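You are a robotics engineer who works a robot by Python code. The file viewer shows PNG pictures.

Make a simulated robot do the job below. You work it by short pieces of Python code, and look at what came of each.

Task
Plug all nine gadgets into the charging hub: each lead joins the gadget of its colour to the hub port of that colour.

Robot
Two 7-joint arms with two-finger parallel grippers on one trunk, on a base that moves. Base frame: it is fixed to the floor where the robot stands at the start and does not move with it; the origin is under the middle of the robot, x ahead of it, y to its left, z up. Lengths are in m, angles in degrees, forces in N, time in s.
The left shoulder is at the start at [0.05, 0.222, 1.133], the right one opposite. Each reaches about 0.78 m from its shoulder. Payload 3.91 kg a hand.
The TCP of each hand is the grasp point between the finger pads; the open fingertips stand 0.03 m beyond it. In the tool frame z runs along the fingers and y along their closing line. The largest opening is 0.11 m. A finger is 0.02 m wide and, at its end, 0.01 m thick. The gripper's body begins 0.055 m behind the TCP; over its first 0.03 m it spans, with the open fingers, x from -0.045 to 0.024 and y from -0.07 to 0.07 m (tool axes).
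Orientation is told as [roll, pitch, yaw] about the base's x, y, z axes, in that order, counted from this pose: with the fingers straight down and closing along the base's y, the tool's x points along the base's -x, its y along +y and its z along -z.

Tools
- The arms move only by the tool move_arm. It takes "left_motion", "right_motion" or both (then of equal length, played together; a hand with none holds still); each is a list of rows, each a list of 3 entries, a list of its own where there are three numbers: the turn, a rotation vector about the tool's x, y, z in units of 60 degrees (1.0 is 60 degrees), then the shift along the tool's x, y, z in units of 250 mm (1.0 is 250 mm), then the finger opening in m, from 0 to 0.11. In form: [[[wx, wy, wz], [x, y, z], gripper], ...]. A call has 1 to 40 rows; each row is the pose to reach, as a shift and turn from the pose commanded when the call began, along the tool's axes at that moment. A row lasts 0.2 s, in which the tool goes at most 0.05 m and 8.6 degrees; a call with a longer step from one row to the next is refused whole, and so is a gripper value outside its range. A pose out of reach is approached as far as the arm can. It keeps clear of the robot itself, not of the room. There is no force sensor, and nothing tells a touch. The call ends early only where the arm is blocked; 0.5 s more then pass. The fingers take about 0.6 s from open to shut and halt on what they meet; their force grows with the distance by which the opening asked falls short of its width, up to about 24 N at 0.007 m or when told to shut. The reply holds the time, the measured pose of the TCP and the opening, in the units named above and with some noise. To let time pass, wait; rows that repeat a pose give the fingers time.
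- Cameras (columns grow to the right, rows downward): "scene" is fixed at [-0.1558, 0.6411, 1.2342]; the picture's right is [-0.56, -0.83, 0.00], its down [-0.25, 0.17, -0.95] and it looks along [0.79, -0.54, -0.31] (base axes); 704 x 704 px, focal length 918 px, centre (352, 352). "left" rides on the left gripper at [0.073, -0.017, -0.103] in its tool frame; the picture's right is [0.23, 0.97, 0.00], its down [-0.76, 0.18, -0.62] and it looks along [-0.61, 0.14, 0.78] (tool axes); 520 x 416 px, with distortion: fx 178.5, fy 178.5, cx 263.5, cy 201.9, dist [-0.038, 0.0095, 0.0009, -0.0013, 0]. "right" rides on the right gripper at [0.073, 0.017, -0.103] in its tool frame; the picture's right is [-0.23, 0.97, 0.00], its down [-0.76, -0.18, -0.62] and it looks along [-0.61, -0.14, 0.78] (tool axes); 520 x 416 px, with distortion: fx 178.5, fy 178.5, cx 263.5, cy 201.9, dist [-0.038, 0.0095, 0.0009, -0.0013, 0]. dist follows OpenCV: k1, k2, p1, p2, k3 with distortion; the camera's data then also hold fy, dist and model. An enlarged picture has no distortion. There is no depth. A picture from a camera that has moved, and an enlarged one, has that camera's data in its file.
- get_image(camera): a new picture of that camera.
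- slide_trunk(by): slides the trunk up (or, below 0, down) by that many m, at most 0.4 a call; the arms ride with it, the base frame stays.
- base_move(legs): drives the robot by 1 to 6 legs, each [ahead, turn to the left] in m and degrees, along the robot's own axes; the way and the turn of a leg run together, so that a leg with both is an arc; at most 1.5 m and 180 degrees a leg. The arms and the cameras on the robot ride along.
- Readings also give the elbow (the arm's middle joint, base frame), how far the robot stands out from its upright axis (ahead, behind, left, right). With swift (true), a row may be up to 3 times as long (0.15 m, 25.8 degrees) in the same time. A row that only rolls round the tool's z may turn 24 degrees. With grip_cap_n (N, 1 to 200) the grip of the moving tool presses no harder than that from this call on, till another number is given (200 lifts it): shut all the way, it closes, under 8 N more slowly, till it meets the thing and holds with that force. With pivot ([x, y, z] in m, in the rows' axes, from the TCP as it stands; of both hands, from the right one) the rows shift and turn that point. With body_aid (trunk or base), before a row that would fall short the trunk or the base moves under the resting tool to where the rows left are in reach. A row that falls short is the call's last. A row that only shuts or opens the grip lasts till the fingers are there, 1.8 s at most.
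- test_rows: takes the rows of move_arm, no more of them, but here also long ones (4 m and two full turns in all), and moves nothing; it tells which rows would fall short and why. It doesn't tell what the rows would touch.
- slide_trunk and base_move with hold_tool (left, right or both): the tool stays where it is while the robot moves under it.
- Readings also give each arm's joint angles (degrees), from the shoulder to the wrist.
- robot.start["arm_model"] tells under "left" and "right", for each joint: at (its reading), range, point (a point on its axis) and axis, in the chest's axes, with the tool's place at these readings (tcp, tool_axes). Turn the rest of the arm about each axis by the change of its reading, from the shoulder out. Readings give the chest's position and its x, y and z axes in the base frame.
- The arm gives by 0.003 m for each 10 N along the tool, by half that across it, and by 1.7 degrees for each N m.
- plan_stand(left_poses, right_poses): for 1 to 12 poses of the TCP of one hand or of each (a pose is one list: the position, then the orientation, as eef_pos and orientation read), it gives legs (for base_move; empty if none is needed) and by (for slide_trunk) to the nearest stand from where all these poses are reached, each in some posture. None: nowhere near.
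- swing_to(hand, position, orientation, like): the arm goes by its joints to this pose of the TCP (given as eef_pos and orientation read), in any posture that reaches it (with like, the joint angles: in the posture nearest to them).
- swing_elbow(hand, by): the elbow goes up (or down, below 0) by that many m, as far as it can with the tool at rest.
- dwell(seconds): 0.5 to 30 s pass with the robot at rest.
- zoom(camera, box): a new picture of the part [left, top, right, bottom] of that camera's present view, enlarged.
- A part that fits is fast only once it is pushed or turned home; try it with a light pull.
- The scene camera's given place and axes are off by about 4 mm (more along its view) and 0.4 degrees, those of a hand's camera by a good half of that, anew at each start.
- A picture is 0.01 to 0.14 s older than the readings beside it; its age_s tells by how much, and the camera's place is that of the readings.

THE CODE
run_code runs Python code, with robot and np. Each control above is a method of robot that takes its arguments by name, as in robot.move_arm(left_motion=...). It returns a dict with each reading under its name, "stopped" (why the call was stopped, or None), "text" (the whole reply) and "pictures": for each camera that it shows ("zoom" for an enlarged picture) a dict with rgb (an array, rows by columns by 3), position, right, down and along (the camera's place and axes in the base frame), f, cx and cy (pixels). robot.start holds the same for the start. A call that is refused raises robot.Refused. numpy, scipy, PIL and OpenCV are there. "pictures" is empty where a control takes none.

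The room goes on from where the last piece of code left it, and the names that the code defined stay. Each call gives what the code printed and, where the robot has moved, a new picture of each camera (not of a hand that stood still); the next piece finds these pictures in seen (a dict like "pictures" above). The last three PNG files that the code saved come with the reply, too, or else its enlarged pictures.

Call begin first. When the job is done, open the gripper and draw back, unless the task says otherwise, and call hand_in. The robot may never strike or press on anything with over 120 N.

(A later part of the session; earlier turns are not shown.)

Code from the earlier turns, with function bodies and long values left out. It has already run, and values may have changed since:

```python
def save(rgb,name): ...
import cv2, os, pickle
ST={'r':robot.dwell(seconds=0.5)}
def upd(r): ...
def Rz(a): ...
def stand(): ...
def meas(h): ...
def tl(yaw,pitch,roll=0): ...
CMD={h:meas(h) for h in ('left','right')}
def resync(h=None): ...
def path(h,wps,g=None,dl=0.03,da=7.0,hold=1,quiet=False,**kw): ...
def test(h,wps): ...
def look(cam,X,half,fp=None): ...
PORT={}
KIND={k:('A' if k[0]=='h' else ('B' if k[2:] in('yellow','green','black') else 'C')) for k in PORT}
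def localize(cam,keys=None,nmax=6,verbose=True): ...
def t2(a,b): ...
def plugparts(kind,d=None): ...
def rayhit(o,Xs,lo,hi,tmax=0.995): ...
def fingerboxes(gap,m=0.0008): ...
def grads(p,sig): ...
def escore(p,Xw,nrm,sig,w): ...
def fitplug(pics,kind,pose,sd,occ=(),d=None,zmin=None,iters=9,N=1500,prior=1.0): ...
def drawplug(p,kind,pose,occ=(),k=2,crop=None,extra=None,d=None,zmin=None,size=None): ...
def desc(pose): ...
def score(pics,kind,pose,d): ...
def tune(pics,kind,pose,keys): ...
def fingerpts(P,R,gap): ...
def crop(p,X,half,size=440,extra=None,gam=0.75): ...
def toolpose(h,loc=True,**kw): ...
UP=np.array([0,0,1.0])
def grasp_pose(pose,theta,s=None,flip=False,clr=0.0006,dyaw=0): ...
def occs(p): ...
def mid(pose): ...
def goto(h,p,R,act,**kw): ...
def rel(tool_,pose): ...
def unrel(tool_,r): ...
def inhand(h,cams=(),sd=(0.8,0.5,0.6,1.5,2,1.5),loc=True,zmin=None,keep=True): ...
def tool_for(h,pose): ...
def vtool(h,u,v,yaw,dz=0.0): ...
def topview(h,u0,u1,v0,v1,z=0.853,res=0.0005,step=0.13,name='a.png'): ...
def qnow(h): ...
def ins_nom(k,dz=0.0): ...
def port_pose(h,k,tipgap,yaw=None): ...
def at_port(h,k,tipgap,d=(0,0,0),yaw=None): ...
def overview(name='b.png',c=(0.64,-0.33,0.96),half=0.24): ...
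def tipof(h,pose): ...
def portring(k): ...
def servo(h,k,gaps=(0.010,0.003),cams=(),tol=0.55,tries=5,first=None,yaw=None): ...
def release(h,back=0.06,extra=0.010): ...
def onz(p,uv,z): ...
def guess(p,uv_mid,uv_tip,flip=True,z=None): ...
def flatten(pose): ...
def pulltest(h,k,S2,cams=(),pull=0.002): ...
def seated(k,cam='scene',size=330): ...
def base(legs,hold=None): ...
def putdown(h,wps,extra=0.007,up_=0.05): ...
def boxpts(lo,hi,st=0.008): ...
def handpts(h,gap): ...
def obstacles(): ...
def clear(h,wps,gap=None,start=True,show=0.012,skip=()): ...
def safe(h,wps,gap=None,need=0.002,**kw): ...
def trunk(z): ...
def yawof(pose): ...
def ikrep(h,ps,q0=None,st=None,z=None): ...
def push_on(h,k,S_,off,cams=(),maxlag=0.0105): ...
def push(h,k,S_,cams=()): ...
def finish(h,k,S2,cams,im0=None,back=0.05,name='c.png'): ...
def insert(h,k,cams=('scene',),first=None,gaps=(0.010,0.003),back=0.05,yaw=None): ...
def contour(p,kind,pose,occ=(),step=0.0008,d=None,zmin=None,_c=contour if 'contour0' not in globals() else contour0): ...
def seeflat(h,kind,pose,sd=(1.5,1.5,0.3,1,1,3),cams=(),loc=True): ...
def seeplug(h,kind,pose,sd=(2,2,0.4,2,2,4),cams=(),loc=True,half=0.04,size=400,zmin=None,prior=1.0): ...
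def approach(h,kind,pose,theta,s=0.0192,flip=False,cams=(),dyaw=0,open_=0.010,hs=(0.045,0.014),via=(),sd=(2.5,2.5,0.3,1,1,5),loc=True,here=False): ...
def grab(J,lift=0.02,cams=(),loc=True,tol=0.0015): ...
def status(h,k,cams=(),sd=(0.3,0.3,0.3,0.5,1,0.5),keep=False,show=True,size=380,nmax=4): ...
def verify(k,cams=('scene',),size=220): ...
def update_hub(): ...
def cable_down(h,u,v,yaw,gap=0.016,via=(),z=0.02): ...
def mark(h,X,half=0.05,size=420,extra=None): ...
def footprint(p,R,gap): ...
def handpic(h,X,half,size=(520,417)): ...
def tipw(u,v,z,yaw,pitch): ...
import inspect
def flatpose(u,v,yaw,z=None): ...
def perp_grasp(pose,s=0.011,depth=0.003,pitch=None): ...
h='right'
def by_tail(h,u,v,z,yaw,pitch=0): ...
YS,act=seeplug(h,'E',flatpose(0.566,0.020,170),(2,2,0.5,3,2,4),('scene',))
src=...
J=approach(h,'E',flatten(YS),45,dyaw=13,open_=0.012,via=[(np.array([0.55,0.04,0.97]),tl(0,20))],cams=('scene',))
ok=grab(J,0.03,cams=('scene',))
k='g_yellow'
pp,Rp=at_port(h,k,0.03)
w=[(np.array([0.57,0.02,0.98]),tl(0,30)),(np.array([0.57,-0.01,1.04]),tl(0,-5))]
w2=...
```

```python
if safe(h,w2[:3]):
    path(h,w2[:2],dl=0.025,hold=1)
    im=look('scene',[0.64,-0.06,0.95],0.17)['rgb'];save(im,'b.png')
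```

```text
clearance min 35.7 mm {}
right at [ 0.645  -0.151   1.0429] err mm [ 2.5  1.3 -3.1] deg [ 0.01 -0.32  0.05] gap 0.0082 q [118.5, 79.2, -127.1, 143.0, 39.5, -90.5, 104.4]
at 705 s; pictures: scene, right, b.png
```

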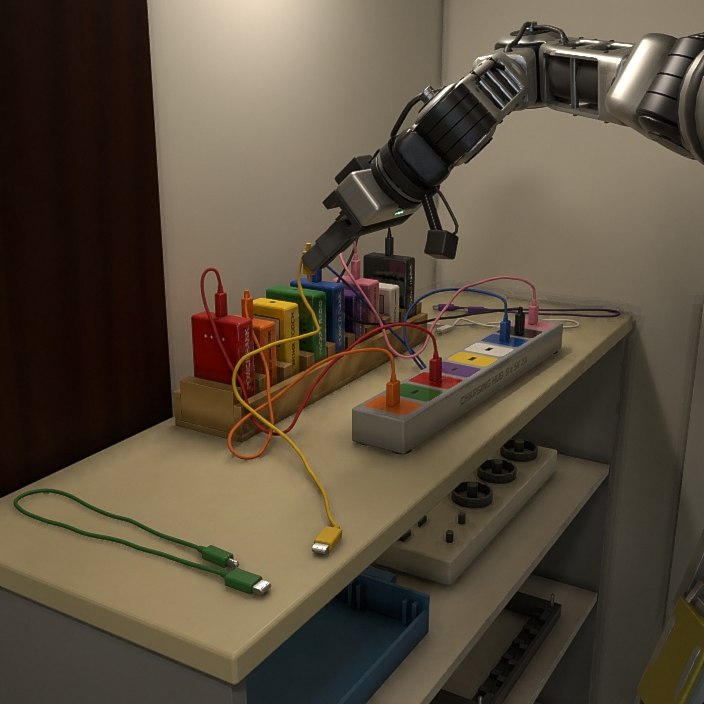

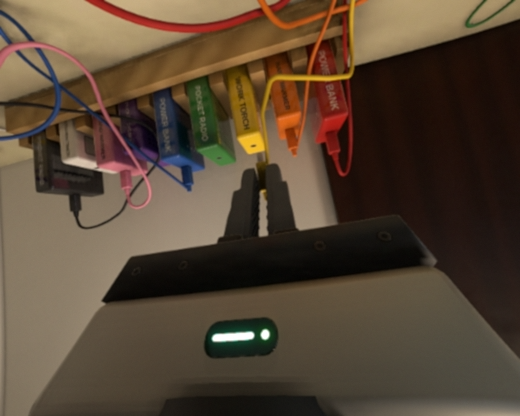

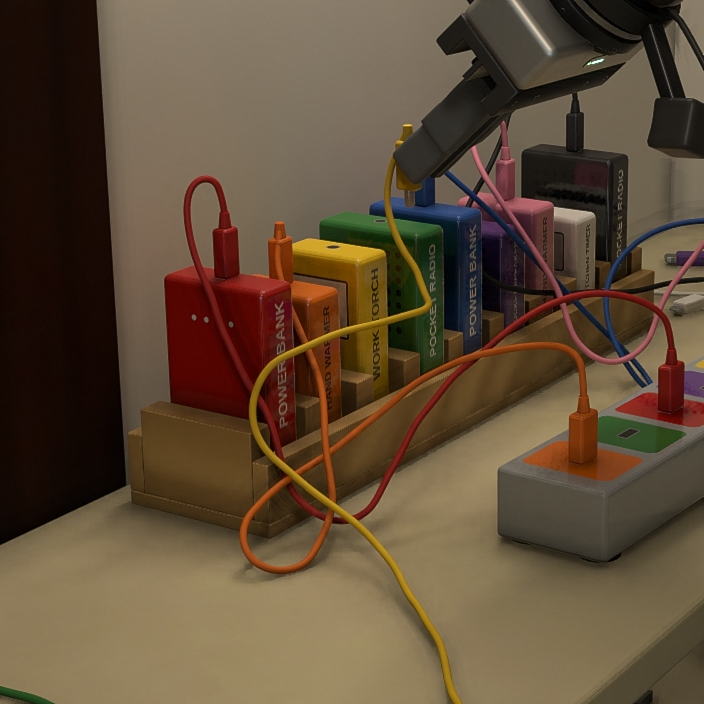

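```python
path(h,[w2[2]],dl=0.015,hold=2)
f0=inhand(h,('scene',),sd=(1.0,0.4,1.0,1.5,2.5,1.5))
a=handpic(h,PORT[k]+UP*0.02,0.05,(520,417));b=cv2.resize(look('scene',PORT[k]+UP*0.01,0.06)['rgb'],(417,417));save(np.hstack([a,b]),'b.png')
```

```text
right at [ 0.7042 -0.161   1.04  ] err mm [ 1.8  1.2 -1. ] deg [ 0.01 -0.22  0.05] gap 0.0082 q [117.7, 82.4, -125.8, 131.9, 39.4, -81.1, 94.3]
plug E mid [ 0.7304 -0.1609  1.0189] yaw 158.3 pitch 88.2 roll -23.0 [0.6, 0.61]
in hand: front [ 7.39  0.27 42.6 ] change [ 0.51  0.27 -0.08] axis [0.753 0.001 0.658] turn [-0.6  1.9  0.3]
at 706 s; pictures: scene, right, a.png, b.png
```

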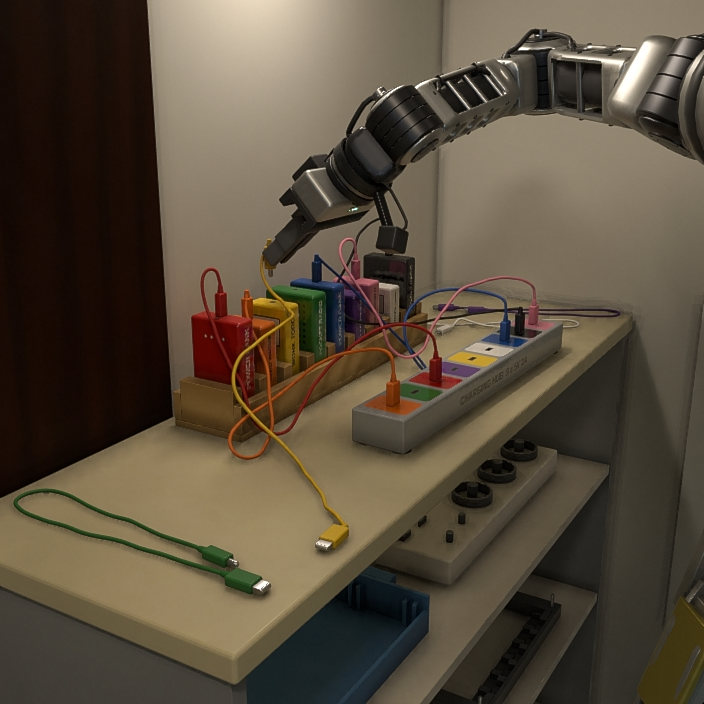

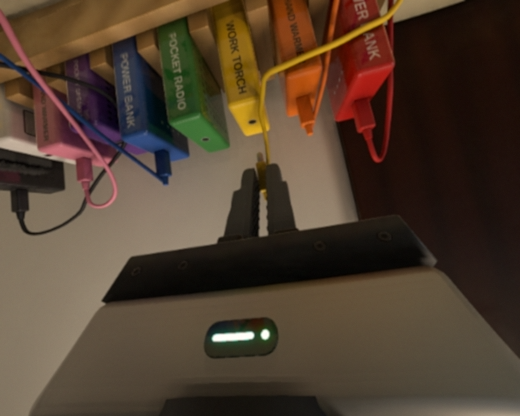

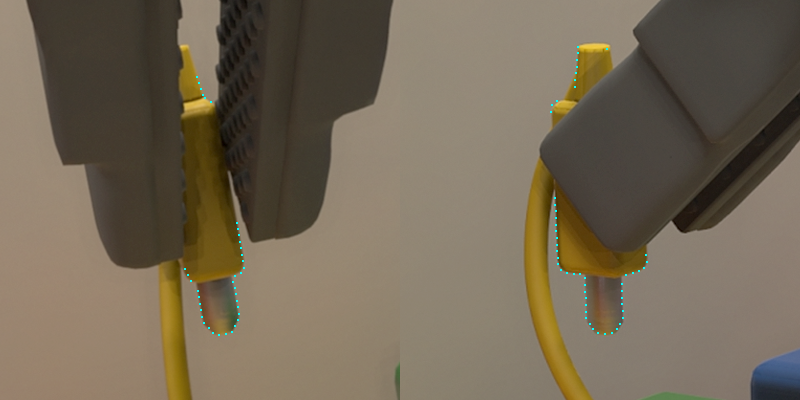

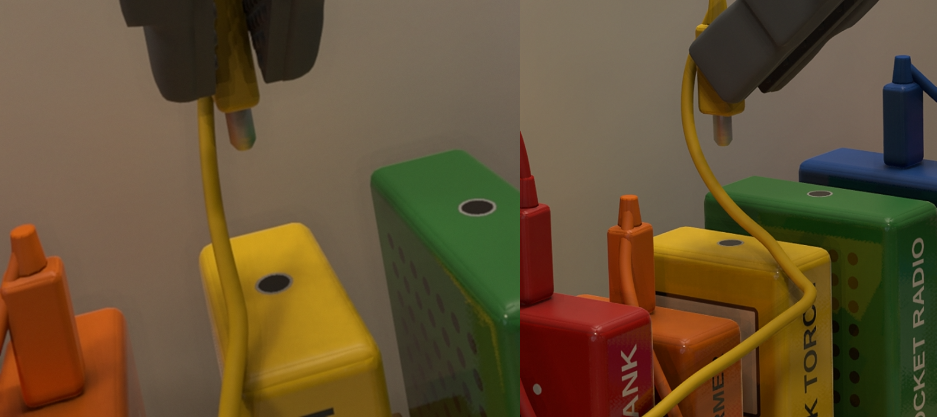

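```python
ok=insert(h,k,first=f0);print(ok)
```

```text
tip-port [-1.19  1.25 10.  ] front z 19.00 rot [-0.1  0.3 -0.3] fit moved [-0.2 -0.   0.1] [0.61, 0.61] 2
tip-port [-0.24 -0.01  2.9 ] front z 11.90 rot [-0.1  0.2 -0.2] fit moved [ 0.2 -0.  -0.1] [0.63, 0.66] 2
tip-port [ 0.05 -0.4  -2.43] front z 6.57 rot [-0.1 -0.  -0.2] fit moved [-0.2  0.   0.2] [0.65, 0.64] 1
  lag 1.8 front 6.57
tip-port [ 0.48  0.58 -4.38] front z 4.62 rot [-0.2 -0.5 -0.2] fit moved [-0.3  0.   0.3] [0.66, 0.63] 1
  lag 4.2 front 4.62
tip-port [ 0.16  0.16 -8.48] front z 0.52 rot [-0.1 -0.2 -0.1] fit moved [ 0.2 -0.1  0.2] [0.6, 0.56] 1
  lag 4.6 front 0.52
tip-port [ 0.61 -0.12 -9.09] front z -0.09 rot [-0.3 -0.7 -0.3] fit moved [-0.3 -0.1  0.5] [0.65, 0.54] 1
  lag 7.1 front -0.09
tip-port [ 0.51 -1.36 -7.7 ] front z 1.30 rot [-0.2  0.2 -0.2] fit moved [-0.2  0.   0.5] [0.57, 0.58] 1
pull: plug rose 1.39, lag -0.5
True
at 720 s; pictures: scene, right, c.png
```

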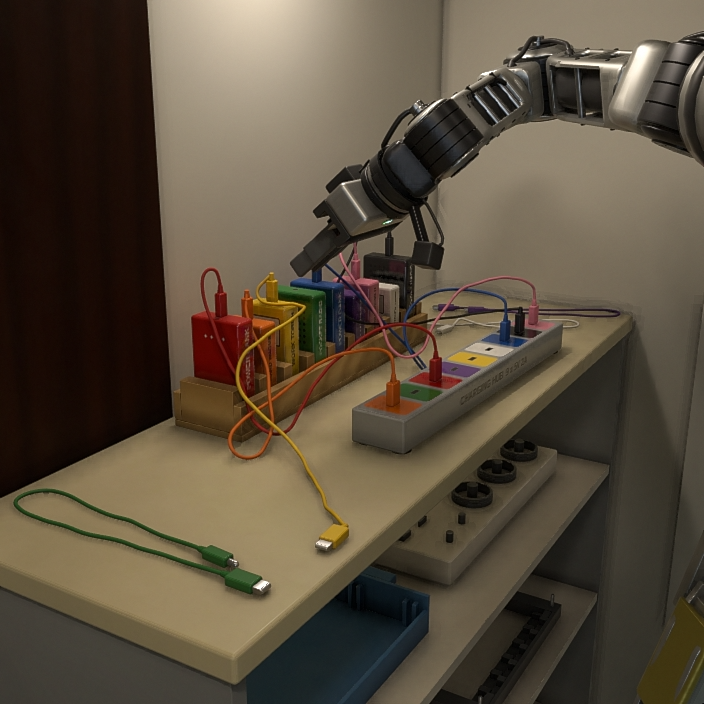

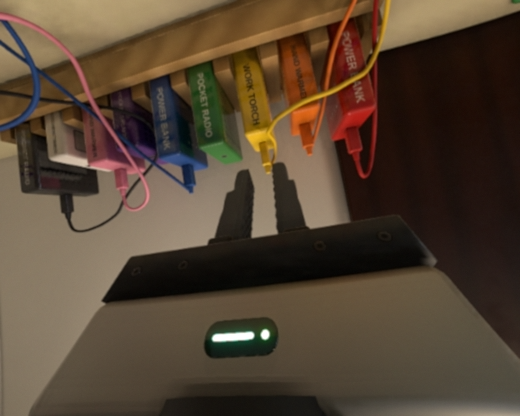

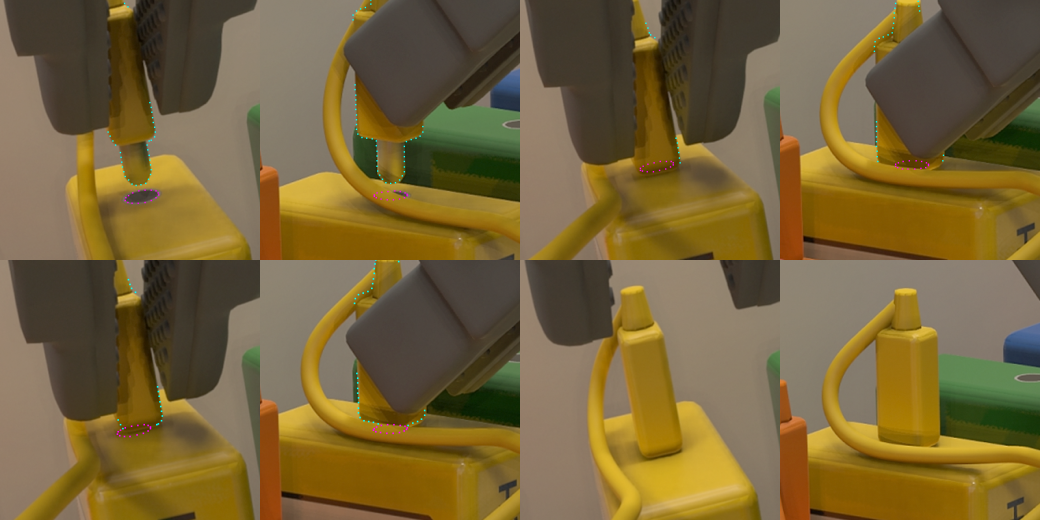

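```python
KIND[k]='E'
im=verify(k,('scene','right'),size=330)
b=cv2.resize(look('scene',[0.51,0.09,0.855],0.05)['rgb'],(330,330));save(np.hstack([im,b]),'a.png')
```

```text
g_yellow front [ 0.67 -0.26 -0.44] [0.64, 0.54]
at 720 s; pictures: a.png
```

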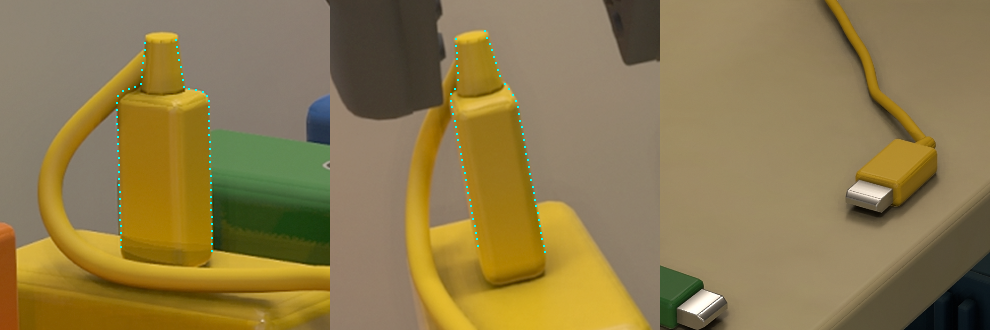

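```python
p=look('scene',[0.50,0.085,0.855],0.05)
sc=p['rgb'].shape[0]/330
g=guess(look('scene',[0.51,0.09,0.855],0.05),(np.array([903,162])-[660,0])*sc,(np.array([868,196])-[660,0])*sc,flip=False);print(desc(g))
pose,s=fitplug([p],'A',g,(4,4,0.2,0.5,0.5,8));print(desc(pose),s);YA=flatten(pose)
save(drawplug(p,'A',pose,crop=(mid(pose),0.03),size=400),'a.png')
pg,Rg=grasp_pose(YA,45,0.0192)
via=[(np.array([0.62,-0.12,1.09]),tl(0,-30)),(np.array([0.53,-0.02,1.07]),tl(-35,0)),(np.array([0.50,0.05,1.0]),tl(-65,30))]
print(safe(h,via+[(pg+UP*0.045,Rg),(pg,Rg)],0.026))
```

```text
mid [0.4882 0.0796 0.8538] yaw 91.0 pitch 0.0 roll 0.0
mid [0.4894 0.0813 0.8538] yaw 94.5 pitch -0.0 roll 0.0 [0.6]
clearance min 36.7 mm {}
True
at 720 s; pictures: scene, a.png
```

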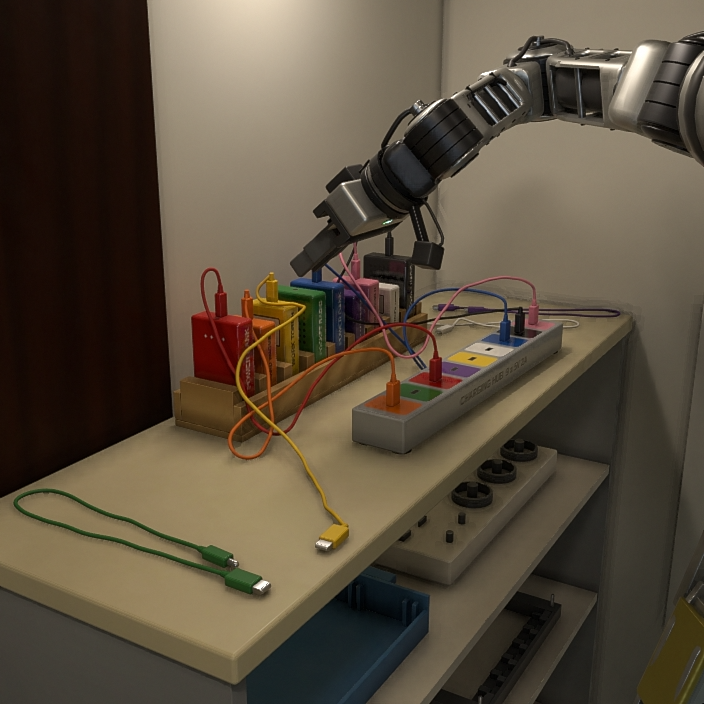

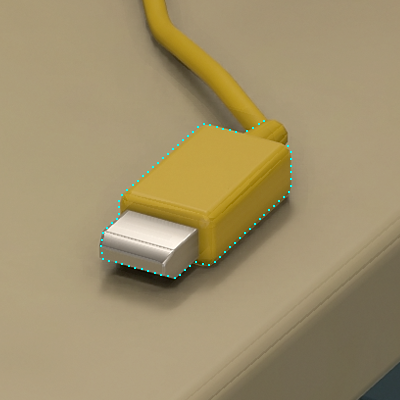

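```python
J=approach(h,'A',YA,45,via=via)
print(ST['sc'])
if J and ST['sc']>0.45:
    ok=grab(J,0.03);print(ok)
```

```text
right at [0.4938 0.0606 0.9222] err mm [ 2.9 -0.5 -1.5] deg [0.1  0.01 0.33] gap 0.0258 q [14.3, 39.0, -32.2, 125.4, 49.3, -65.2, 172.2]
plug A mid [0.4897 0.0811 0.8536] yaw 94.0 pitch 1.4 roll 0.9 [0.57]
plug A mid [0.4884 0.0815 0.8536] yaw 94.2 pitch 1.4 roll 0.7 [0.57]
to go mm [  1.4   0.6 -13.7]
0.57
plug A mid [0.4898 0.0818 0.8536] yaw 93.5 pitch 0.9 roll 0.3 [0.59]
  at grasp: along -2.2 side 0.2 z -1.4
plug A mid [0.4898 0.0814 0.8537] yaw 93.4 pitch 0.8 roll 0.0 [0.55]
  at grasp: along 0.5 side 0.7 z -0.1
gap 0.0147
plug A mid [0.4893 0.0791 0.8834] yaw 93.5 pitch 0.5 roll 1.0 [0.42]
in hand: front [ 5.95  0.07 41.29] change [-0.43 -0.33 -0.26] axis [ 0.703 -0.003  0.711] turn [ 0.7 -0.5  0.4]
finger corner behind front: 5.2 mm
True
at 731 s; pictures: scene, right, a.png
```

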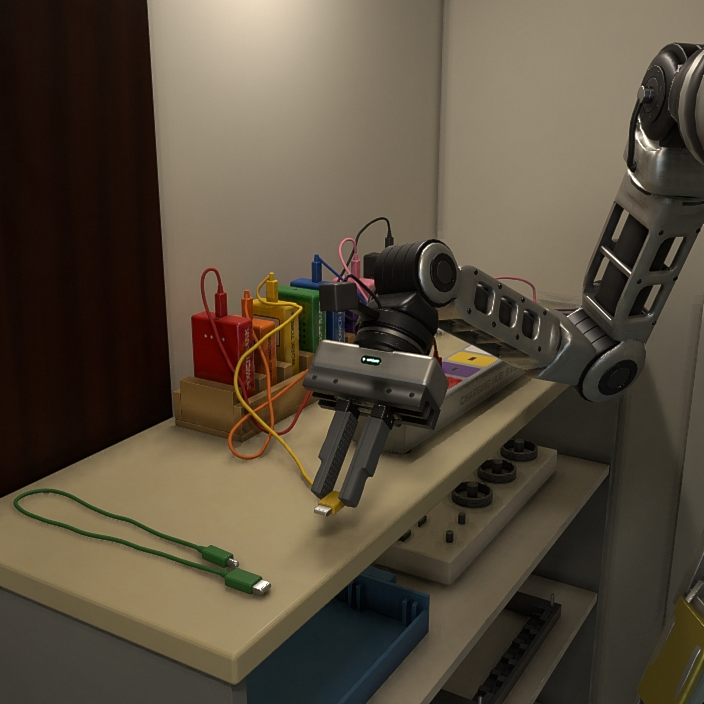

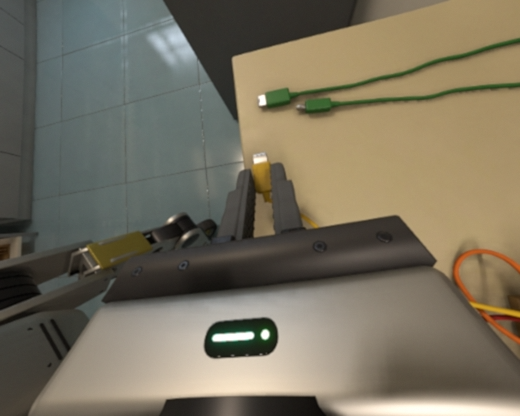

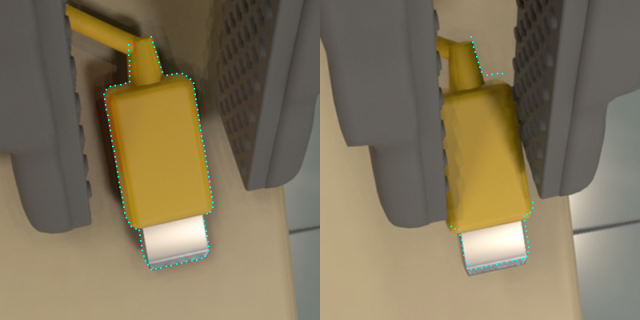

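```python
print([k_ for k_ in ST['r'] if 'elbow' in k_], ST['r']['right_elbow'] if 'right_elbow' in ST['r'] else None)
w=[(np.array([0.50,0.055,1.0]),CMD[h][1]),(np.array([0.52,0.02,1.09]),tl(-65,25))]
if safe(h,w): path(h,w,dl=0.025)
print(ST['r']['right_elbow'] if 'right_elbow' in ST['r'] else ST['r']['text'])
S=stand();print(S,meas('left')[0],meas('left')[1][:,2])
pl=meas('left')[0]-np.array([S[0],S[1],0]);print('left after turn',Rz(-54)@pl+np.array([S[0],S[1],0]))
```

```text
['left_elbow', 'right_elbow'] [0.4945, -0.1255, 0.92]
clearance min 75.9 mm {}
right at [0.5223 0.0227 1.0903] err mm [2.3 2.7 0.3] deg [-0.17  0.12  0.08] gap 0.0147 q [49.7, 31.5, -23.1, 119.4, 80.1, -115.9, 167.7]
[0.6123, 0.0059, 1.0454]
[ 0.1309 -0.1149 38.7   ] [0.2031 0.329  1.2999] [ 0.4261  0.3797 -0.8211]
left after turn [0.5325 0.0876 1.2999]
at 733 s; pictures: scene, right
```

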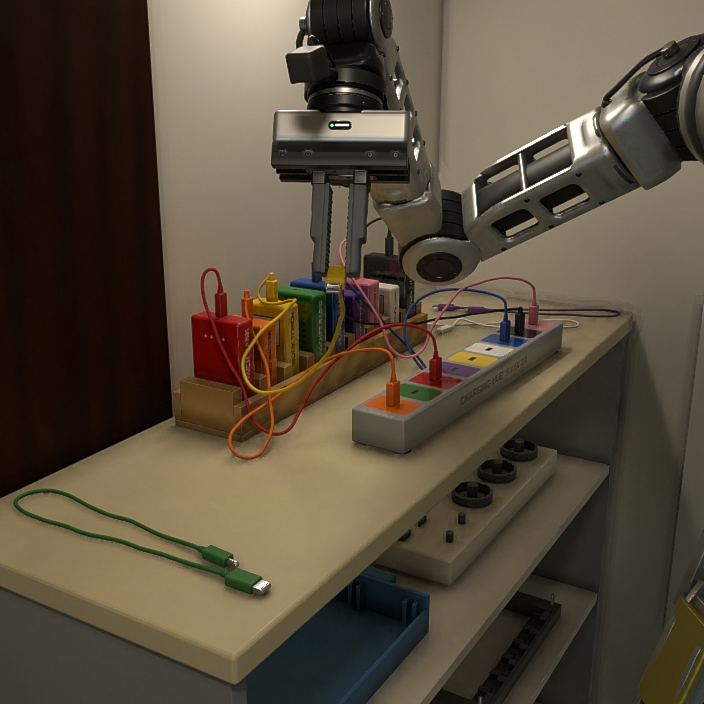

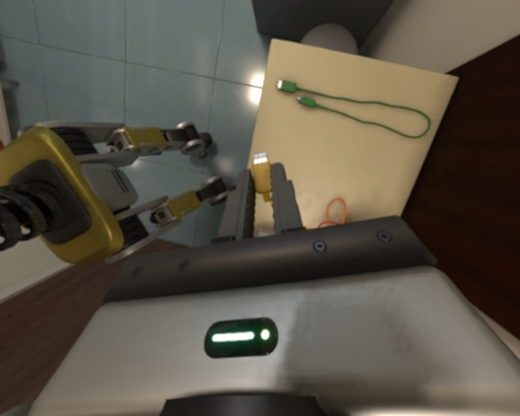

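```python
def elbow(h): return Rz(-24)@np.array(ST['r'][h+'_elbow'])
print(elbow(h))
r=upd(robot.swing_elbow(hand=h,by=0.2));print(r['stopped'],elbow(h),r['right_joint angles']);print((meas(h)[0]-CMD[h][0])*1000)
resync(h)
```

```text
[ 0.5618 -0.2437  1.0454]
None [ 0.5861 -0.3373  1.2425] [106.3, 57.6, -96.0, 119.4, 108.0, -68.3, 164.5]
[2.6036 2.9194 0.3   ]
at 736 s; pictures: scene
```

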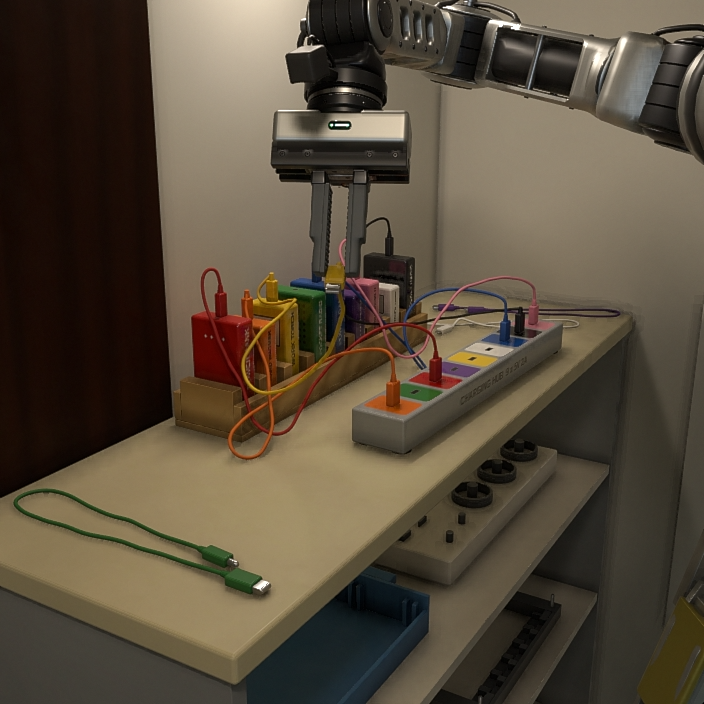

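```python
w=[(np.array([0.55,-0.04,1.15]),tl(-35,10)),(np.array([0.58,-0.15,1.17]),tl(-5,-5))]
if safe(h,w):
    path(h,w,dl=0.025);print(elbow(h))
    if ST['ok']:
        base([[0,-26]],hold='right');print(elbow(h))
        w=[(np.array([0.58,-0.29,1.15]),tl(0,-12))]
        if safe(h,w): path(h,w,dl=0.025);print(elbow(h))
```

```text
clearance min 172.2 mm {}
right at [ 0.5808 -0.1501  1.1686] err mm [ 0.8 -0.1 -1.4] deg [-0.43 -0.37  0.36] gap 0.0147 q [118.5, 73.1, -87.5, 121.5, 108.1, -111.3, 94.5]
[ 0.5532 -0.416   1.2492]
stand [ 0.1296 -0.1117 13.5   ] [0.476, 0.293, 0.564, 0.439] q [125.2, 70.6, -67.2, 121.6, 101.6, -110.9, 55.3] [112.8, 35.5, -89.1, 99.1, 105.5, -100.2, 82.5]
held tool moved {'right': array([-1.2,  4. ,  0.2])}
[ 0.4921 -0.4183  1.2996]
clearance min 175.0 mm {}
right at [ 0.58   -0.2901  1.15  ] err mm [-0.  -0.1  0. ] deg [-0.2  -0.3  -0.24] gap 0.0147 q [113.3, 64.3, -89.3, 116.5, 97.5, -100.0, 66.0]
[ 0.4182 -0.538   1.2586]
at 745 s; pictures: scene, right, left
```

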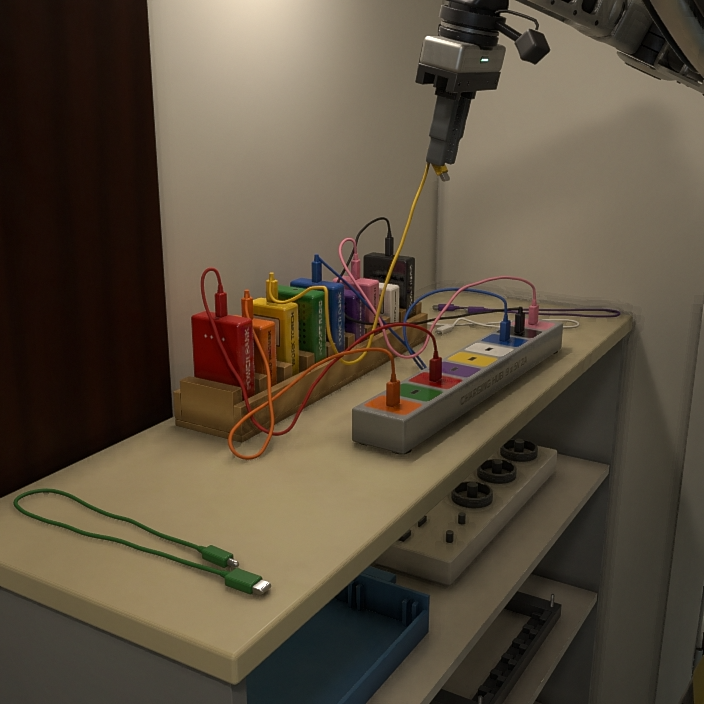

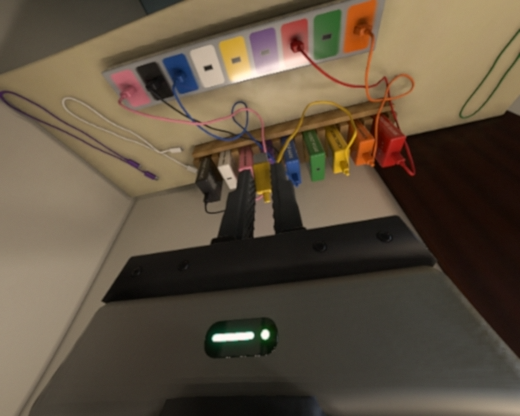

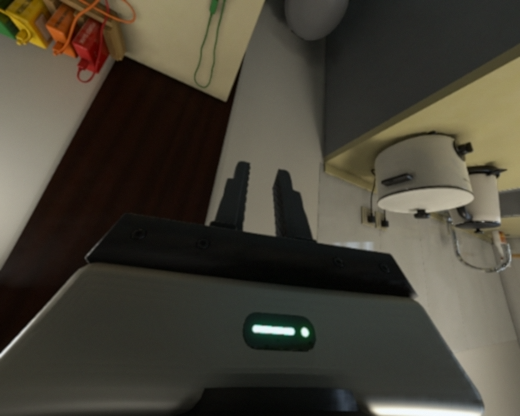

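```python
base([[0,-28]],hold='right');print(elbow(h))
k='h_yellow';update_hub()
w=[(np.array([0.545,-0.31,1.08]),tl(0,-30)),at_port(h,k,0.07),at_port(h,k,0.03)]
if safe(h,w+[at_port(h,k,-0.012)],need=-0.001):
    path(h,w,dl=0.02,hold=2);print(elbow(h))
    f0=inhand(h,('scene',),sd=(1.0,0.4,1.0,1.5,2.5,1.5));overview()
```

```text
stand [  0.1276  -0.1172 -15.2   ] [0.518, 0.293, 0.564, 0.381] q [124.7, 70.4, -66.6, 121.4, 101.5, -111.1, 55.3] [108.0, 23.2, -88.2, 88.9, 96.9, -91.6, 52.1]
held tool moved {'right': array([-2. , -7.3, -0.6])}
[ 0.3489 -0.5072  1.283 ]
hub moved {'h_green': array([-0.11,  0.11,  0.  ]), 'h_purple': array([-0.09,  0.1 ,  0.  ]), 'h_yellow': array([-0.01, -0.  ,  0.  ]), 'h_white': array([-0.01,  0.01,  0.  ])}
clearance min 1.9 mm {('finger', 'hub'): (1.9, 0.97)}
right at [ 0.5242 -0.3104  0.9635] err mm [2.1 1.1 1.4] deg [0.05 0.16 0.13] gap 0.0147 q [84.9, 39.5, -107.2, 128.0, 27.9, -70.9, 90.2]
[ 0.3011 -0.5738  1.1731]
plug A mid [ 0.5469 -0.3097  0.9416] yaw 149.7 pitch 88.6 roll -29.4 [0.49, 0.6]
in hand: front [ 7.51  0.51 40.65] change [ 1.56  0.44 -0.64] axis [0.715 0.008 0.699] turn [-1.   1.  -0.2]
at 753 s; pictures: scene, right, left, a.png, b.png
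```

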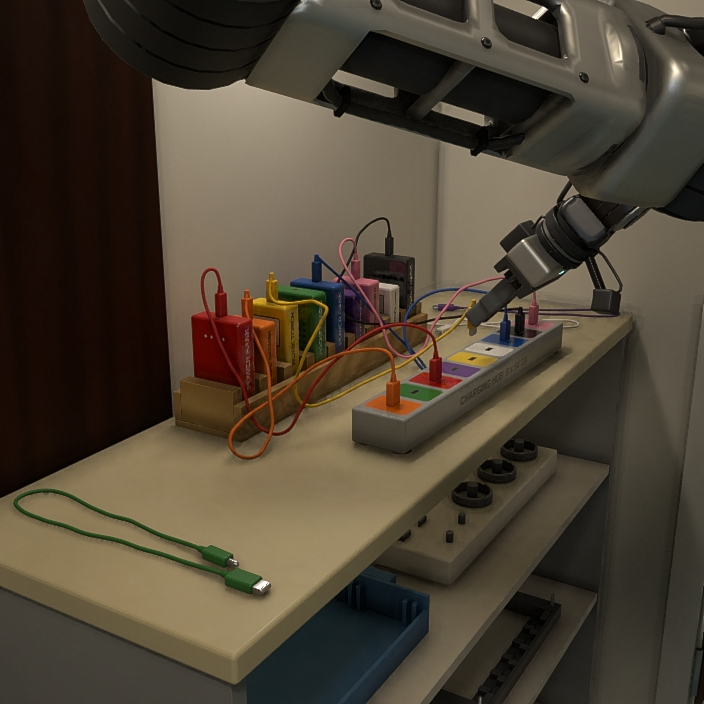

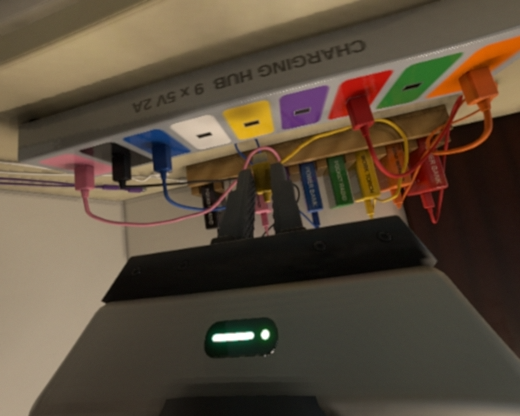

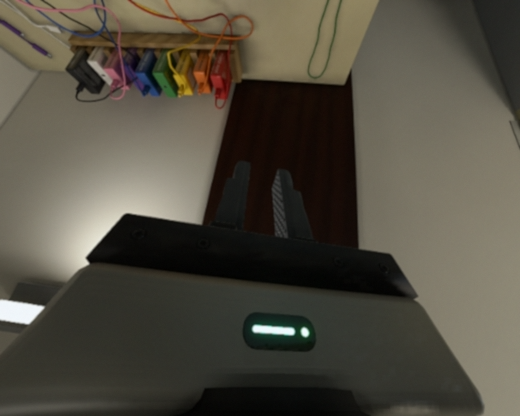

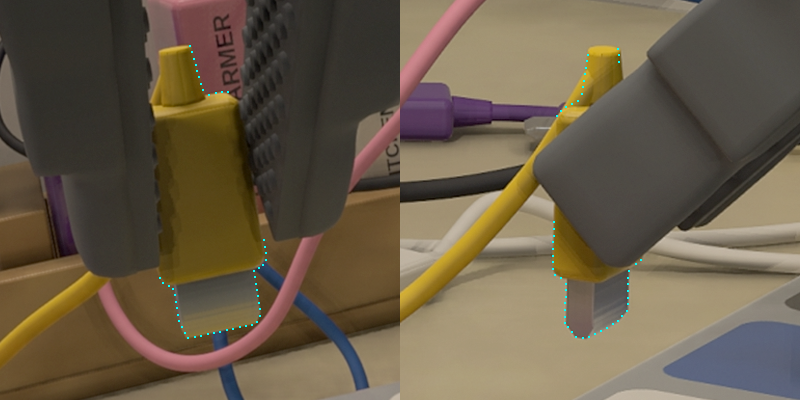

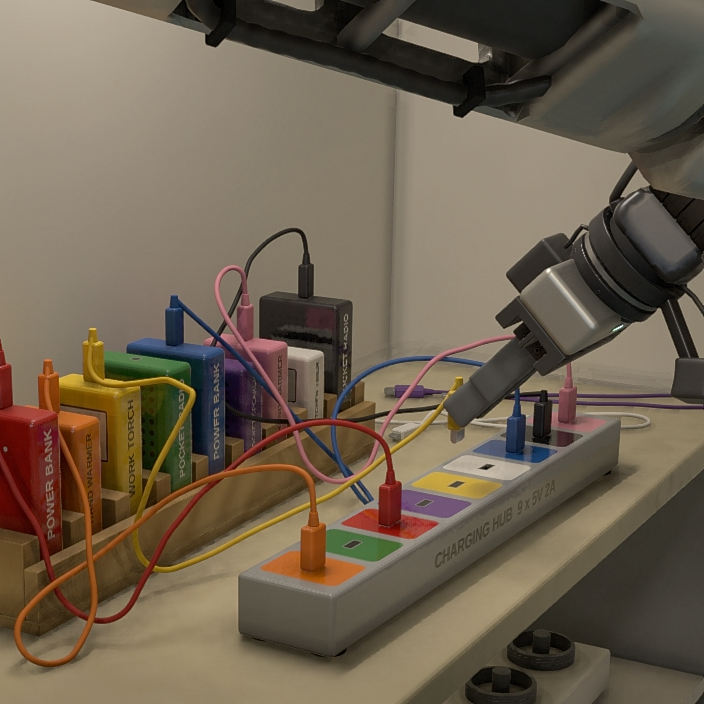

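```python
ok=insert(h,k,first=f0,back=0.035);print(ok)
```

```text
tip-port [-0.93 -0.52 10.72] front z 19.72 rot [ 0.2  0.  -0.1] fit moved [0. 0. 0.] [0.56, 0.65] 4
tip-port [-0.91  0.91  2.64] front z 11.64 rot [ 0.1 -0.1 -0.2] fit moved [-0. -0.  0.] [0.57, 0.6] 4
tip-port [-0.22 -0.13  2.33] front z 11.33 rot [ 0.1 -0.1 -0.1] fit moved [-0.1  0.   0. ] [0.58, 0.6] 4
tip-port [ 0.22  0.08 -2.65] front z 6.35 rot [ 0.1  0.3 -0.1] fit moved [-0.2 -0.   0.1] [0.56, 0.6] 3
  lag 1.7 front 6.35
tip-port [ 0.22  0.08 -4.17] front z 4.83 rot [ 0.1 -0.  -0.1] fit moved [-0.2 -0.   0.1] [0.57, 0.6] 3
  lag 4.6 front 4.83
tip-port [ 0.38 -0.25 -8.69] front z 0.31 rot [ 0.4 -0.2  0.1] fit moved [-0.1  0.   0.1] [0.55, 0.55] 2
  lag 4.6 front 0.31
tip-port [ 0.23 -0.16 -9.33] front z -0.33 rot [ 0.4 -0.3 -0.2] fit moved [-0.1  0.1  0.1] [0.58, 0.55] 3
  lag 7.0 front -0.33
tip-port [ 0.17 -0.21 -9.22] front z -0.22 rot [ 0.4  0.9 -0.1] fit moved [-0.1  0.1  0. ] [0.56, 0.56] 3
pull: plug rose 0.11, lag -1.8
True
at 767 s; pictures: scene, right, c.png
```

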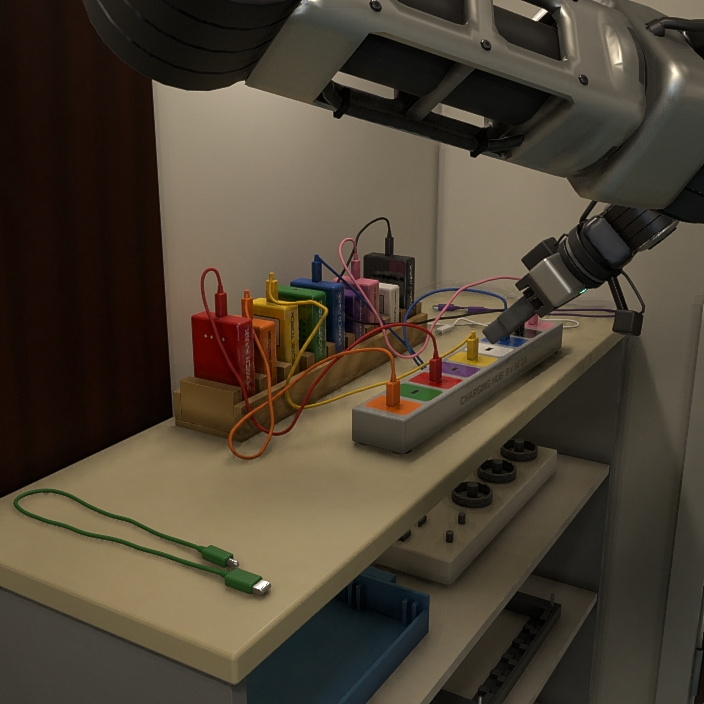

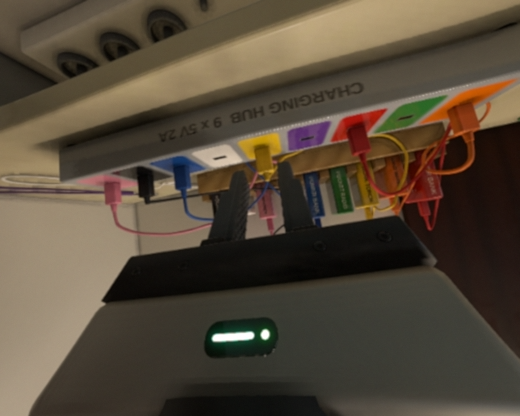

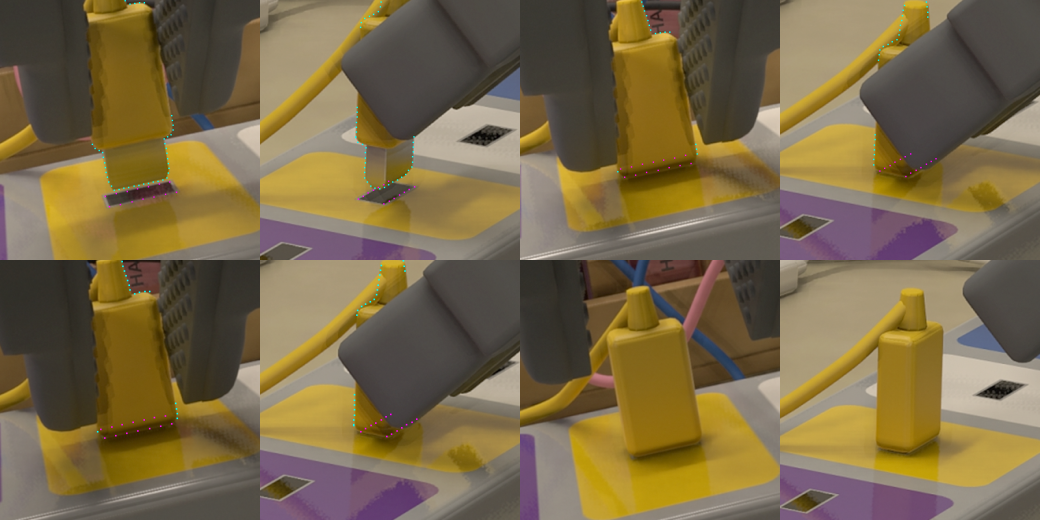

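```python
w=[(CMD[h][0]+np.array([0,0,0.05]),tl(0,-38)),(np.array([0.50,-0.34,1.10]),tl(0,-20)),(np.array([0.50,-0.45,1.17]),tl(0,-15))]
if safe(h,w): path(h,w,dl=0.03);print(elbow(h))
h='left';print(CMD[h][0],elbow(h))
w=[(np.array([0.54,0.13,1.15]),tl(-5,-10)),(np.array([0.56,0.16,1.02]),tl(0,20))]
if safe(h,w):
    path(h,w,g=0.026,dl=0.03,hold=2);print(elbow(h))
    localize(h);topview(h,0.46,0.66,0.04,0.24,name='b.png')
    GA,act=seeplug(h,'A',flatpose(0.511,0.175,180),(3,3,0.3,1,1,5),loc=False);im0=ST['im']
    GS,act=seeplug(h,'B',flatpose(0.551,0.157,178),(3,3,0.3,1,1,5),loc=False);save(np.hstack([im0,ST['im']]),'a.png')
```

```text
clearance min 22.2 mm {}
right at [ 0.5009 -0.4511  1.171 ] err mm [ 0.9 -1.1  1. ] deg [ 0.39 -0.1   0.2 ] gap 0.0263 q [112.6, 54.3, -88.3, 105.6, 99.6, -93.4, 37.1]
[ 0.2248 -0.6081  1.2735]
[0.5325 0.082  1.3   ] [0.3946 0.3287 1.2704]
clearance min 124.1 mm {}
left at [0.5603 0.1617 1.0187] err mm [ 0.3  1.7 -1.3] deg [0.09 0.2  0.27] gap 0.0259 q [87.8, 76.2, -88.4, 102.2, 103.0, -104.7, 43.3]
[0.3984 0.3386 1.1979]
loc left [0. 0. 0.] [0. 0. 0.] {}
plug A mid [0.5102 0.1752 0.8537] yaw -179.6 pitch -0.2 roll -0.4 [0.36]
plug B mid [0.5508 0.1577 0.8537] yaw 175.4 pitch -0.1 roll -0.8 [0.35]
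at 772 s; pictures: scene, right, left, b.png, a.png
```

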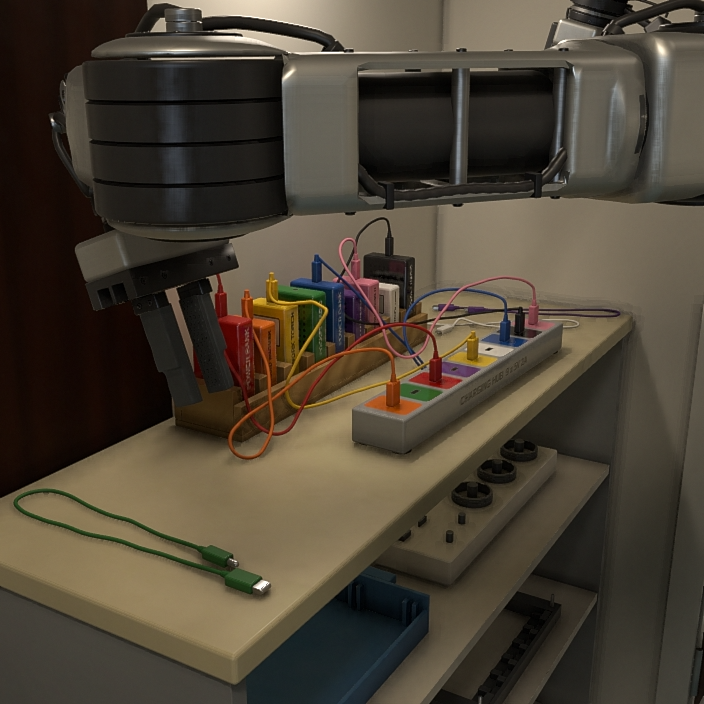

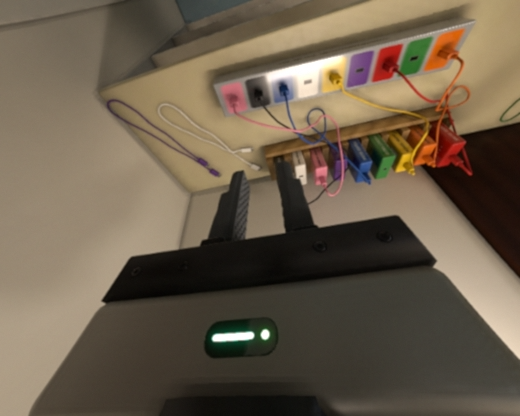

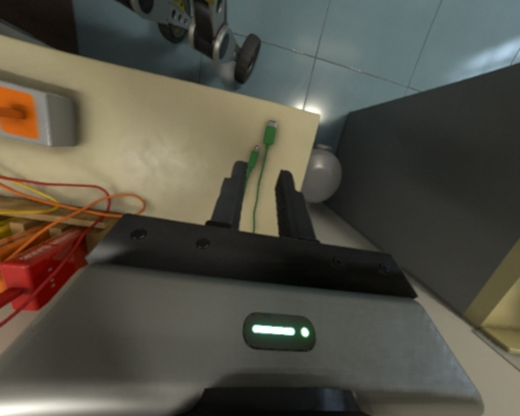

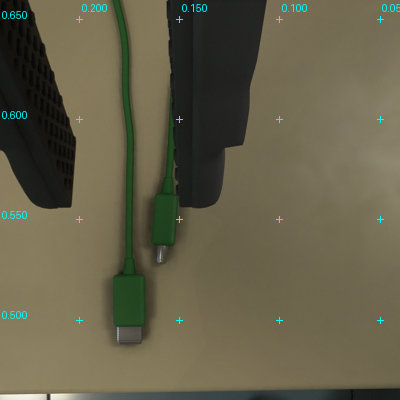

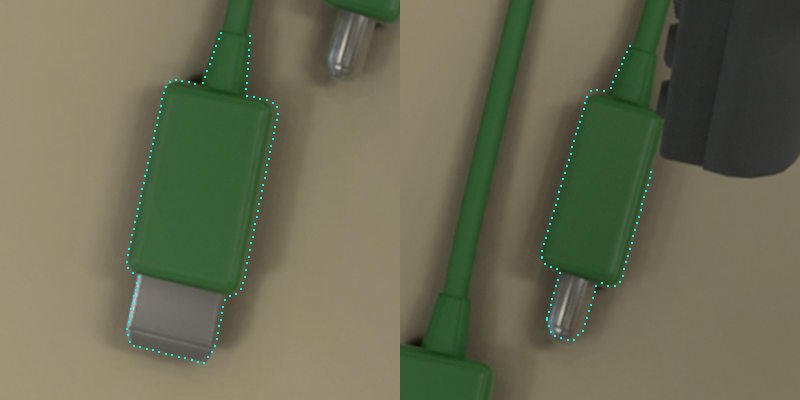

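```python
GA=flatten(GA);GS=flatten(GS)
pg,Rg=grasp_pose(GA,45,0.0192)
if safe(h,[(pg+UP*0.045,Rg),(pg,Rg)],0.026):
    J=approach(h,'A',GA,45);print(ST['sc'],elbow(h))
```

```text
clearance min 36.7 mm {}
left at [0.53   0.1741 0.9245] err mm [-0.5 -1.3  0.8] deg [-0.14  0.1  -0.13] gap 0.0259 q [73.7, 66.8, -95.2, 84.0, 110.1, -107.3, 33.2]
plug A mid [0.5086 0.1749 0.8537] yaw -179.7 pitch -0.3 roll -1.2 [0.5]
plug A mid [0.5088 0.1749 0.8537] yaw -179.7 pitch 0.4 roll 0.4 [0.48]
to go mm [  0.6  -1.8 -10.4]
0.48 [0.4337 0.3024 1.1514]
at 775 s; pictures: scene, left, a.png
```

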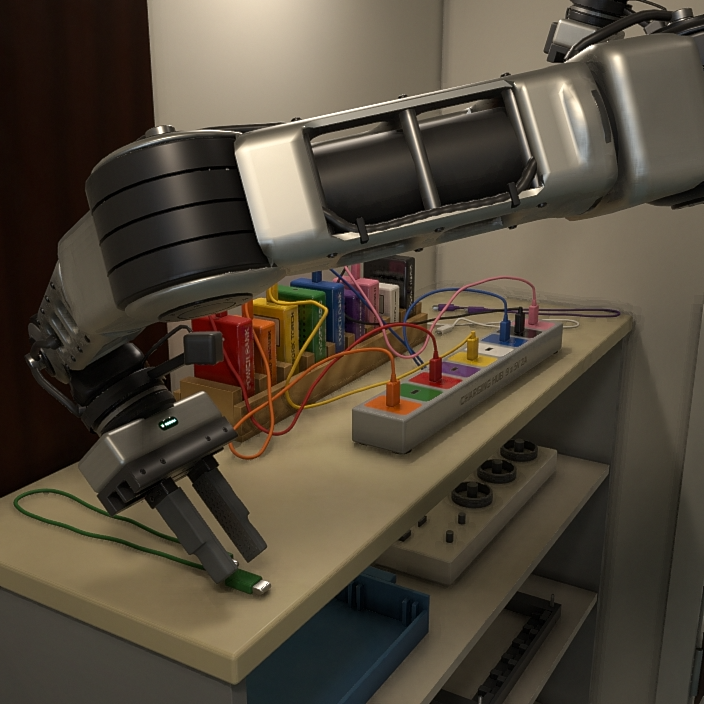

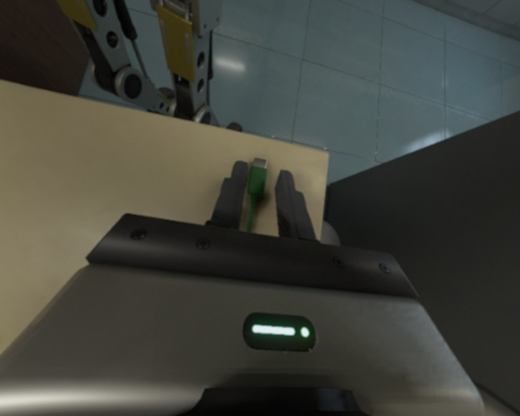

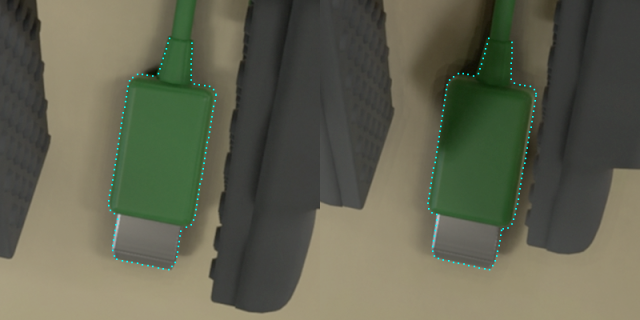

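```python
ok=grab(J,0.03,cams=('scene',));print(ok)
k='h_green';update_hub()
w=[(np.array([0.53,0.15,0.99]),tl(0,35)),(np.array([0.54,0.04,1.04]),tl(0,0)),(np.array([0.53,-0.10,1.06]),tl(0,-25)),at_port(h,k,0.09),at_port(h,k,0.03)]
print(safe(h,w+[at_port(h,k,-0.012)],need=-0.001))
```

```text
plug A mid [0.5097 0.1748 0.854 ] yaw -179.8 pitch -0.2 roll 0.9 [0.49]
  at grasp: along 0.6 side 1.1 z -1.5
plug A mid [0.5086 0.1756 0.8539] yaw -179.8 pitch -0.2 roll 0.5 [0.53]
  at grasp: along -0.7 side -0.8 z -0.4
gap 0.0152
plug A mid [0.5085 0.1756 0.8843] yaw -179.7 pitch -0.9 roll -0.9 [0.59, 0.32]
in hand: front [ 6.15  0.31 39.74] change [ 0.78 -0.09 -1.18] axis [ 0.72  -0.     0.694] turn [-0.6  0.8 -0.7]
finger corner behind front: 4.0 mm
True
hub moved {'h_green': array([ 0.12, -0.11,  0.  ]), 'h_purple': array([ 0.09, -0.11,  0.  ]), 'h_white': array([ 0., -0.,  0.])}
clearance min 0.9 mm {('finger', 'hub'): (0.9, 0.99)}
True
at 779 s; pictures: scene, left, a.png
```

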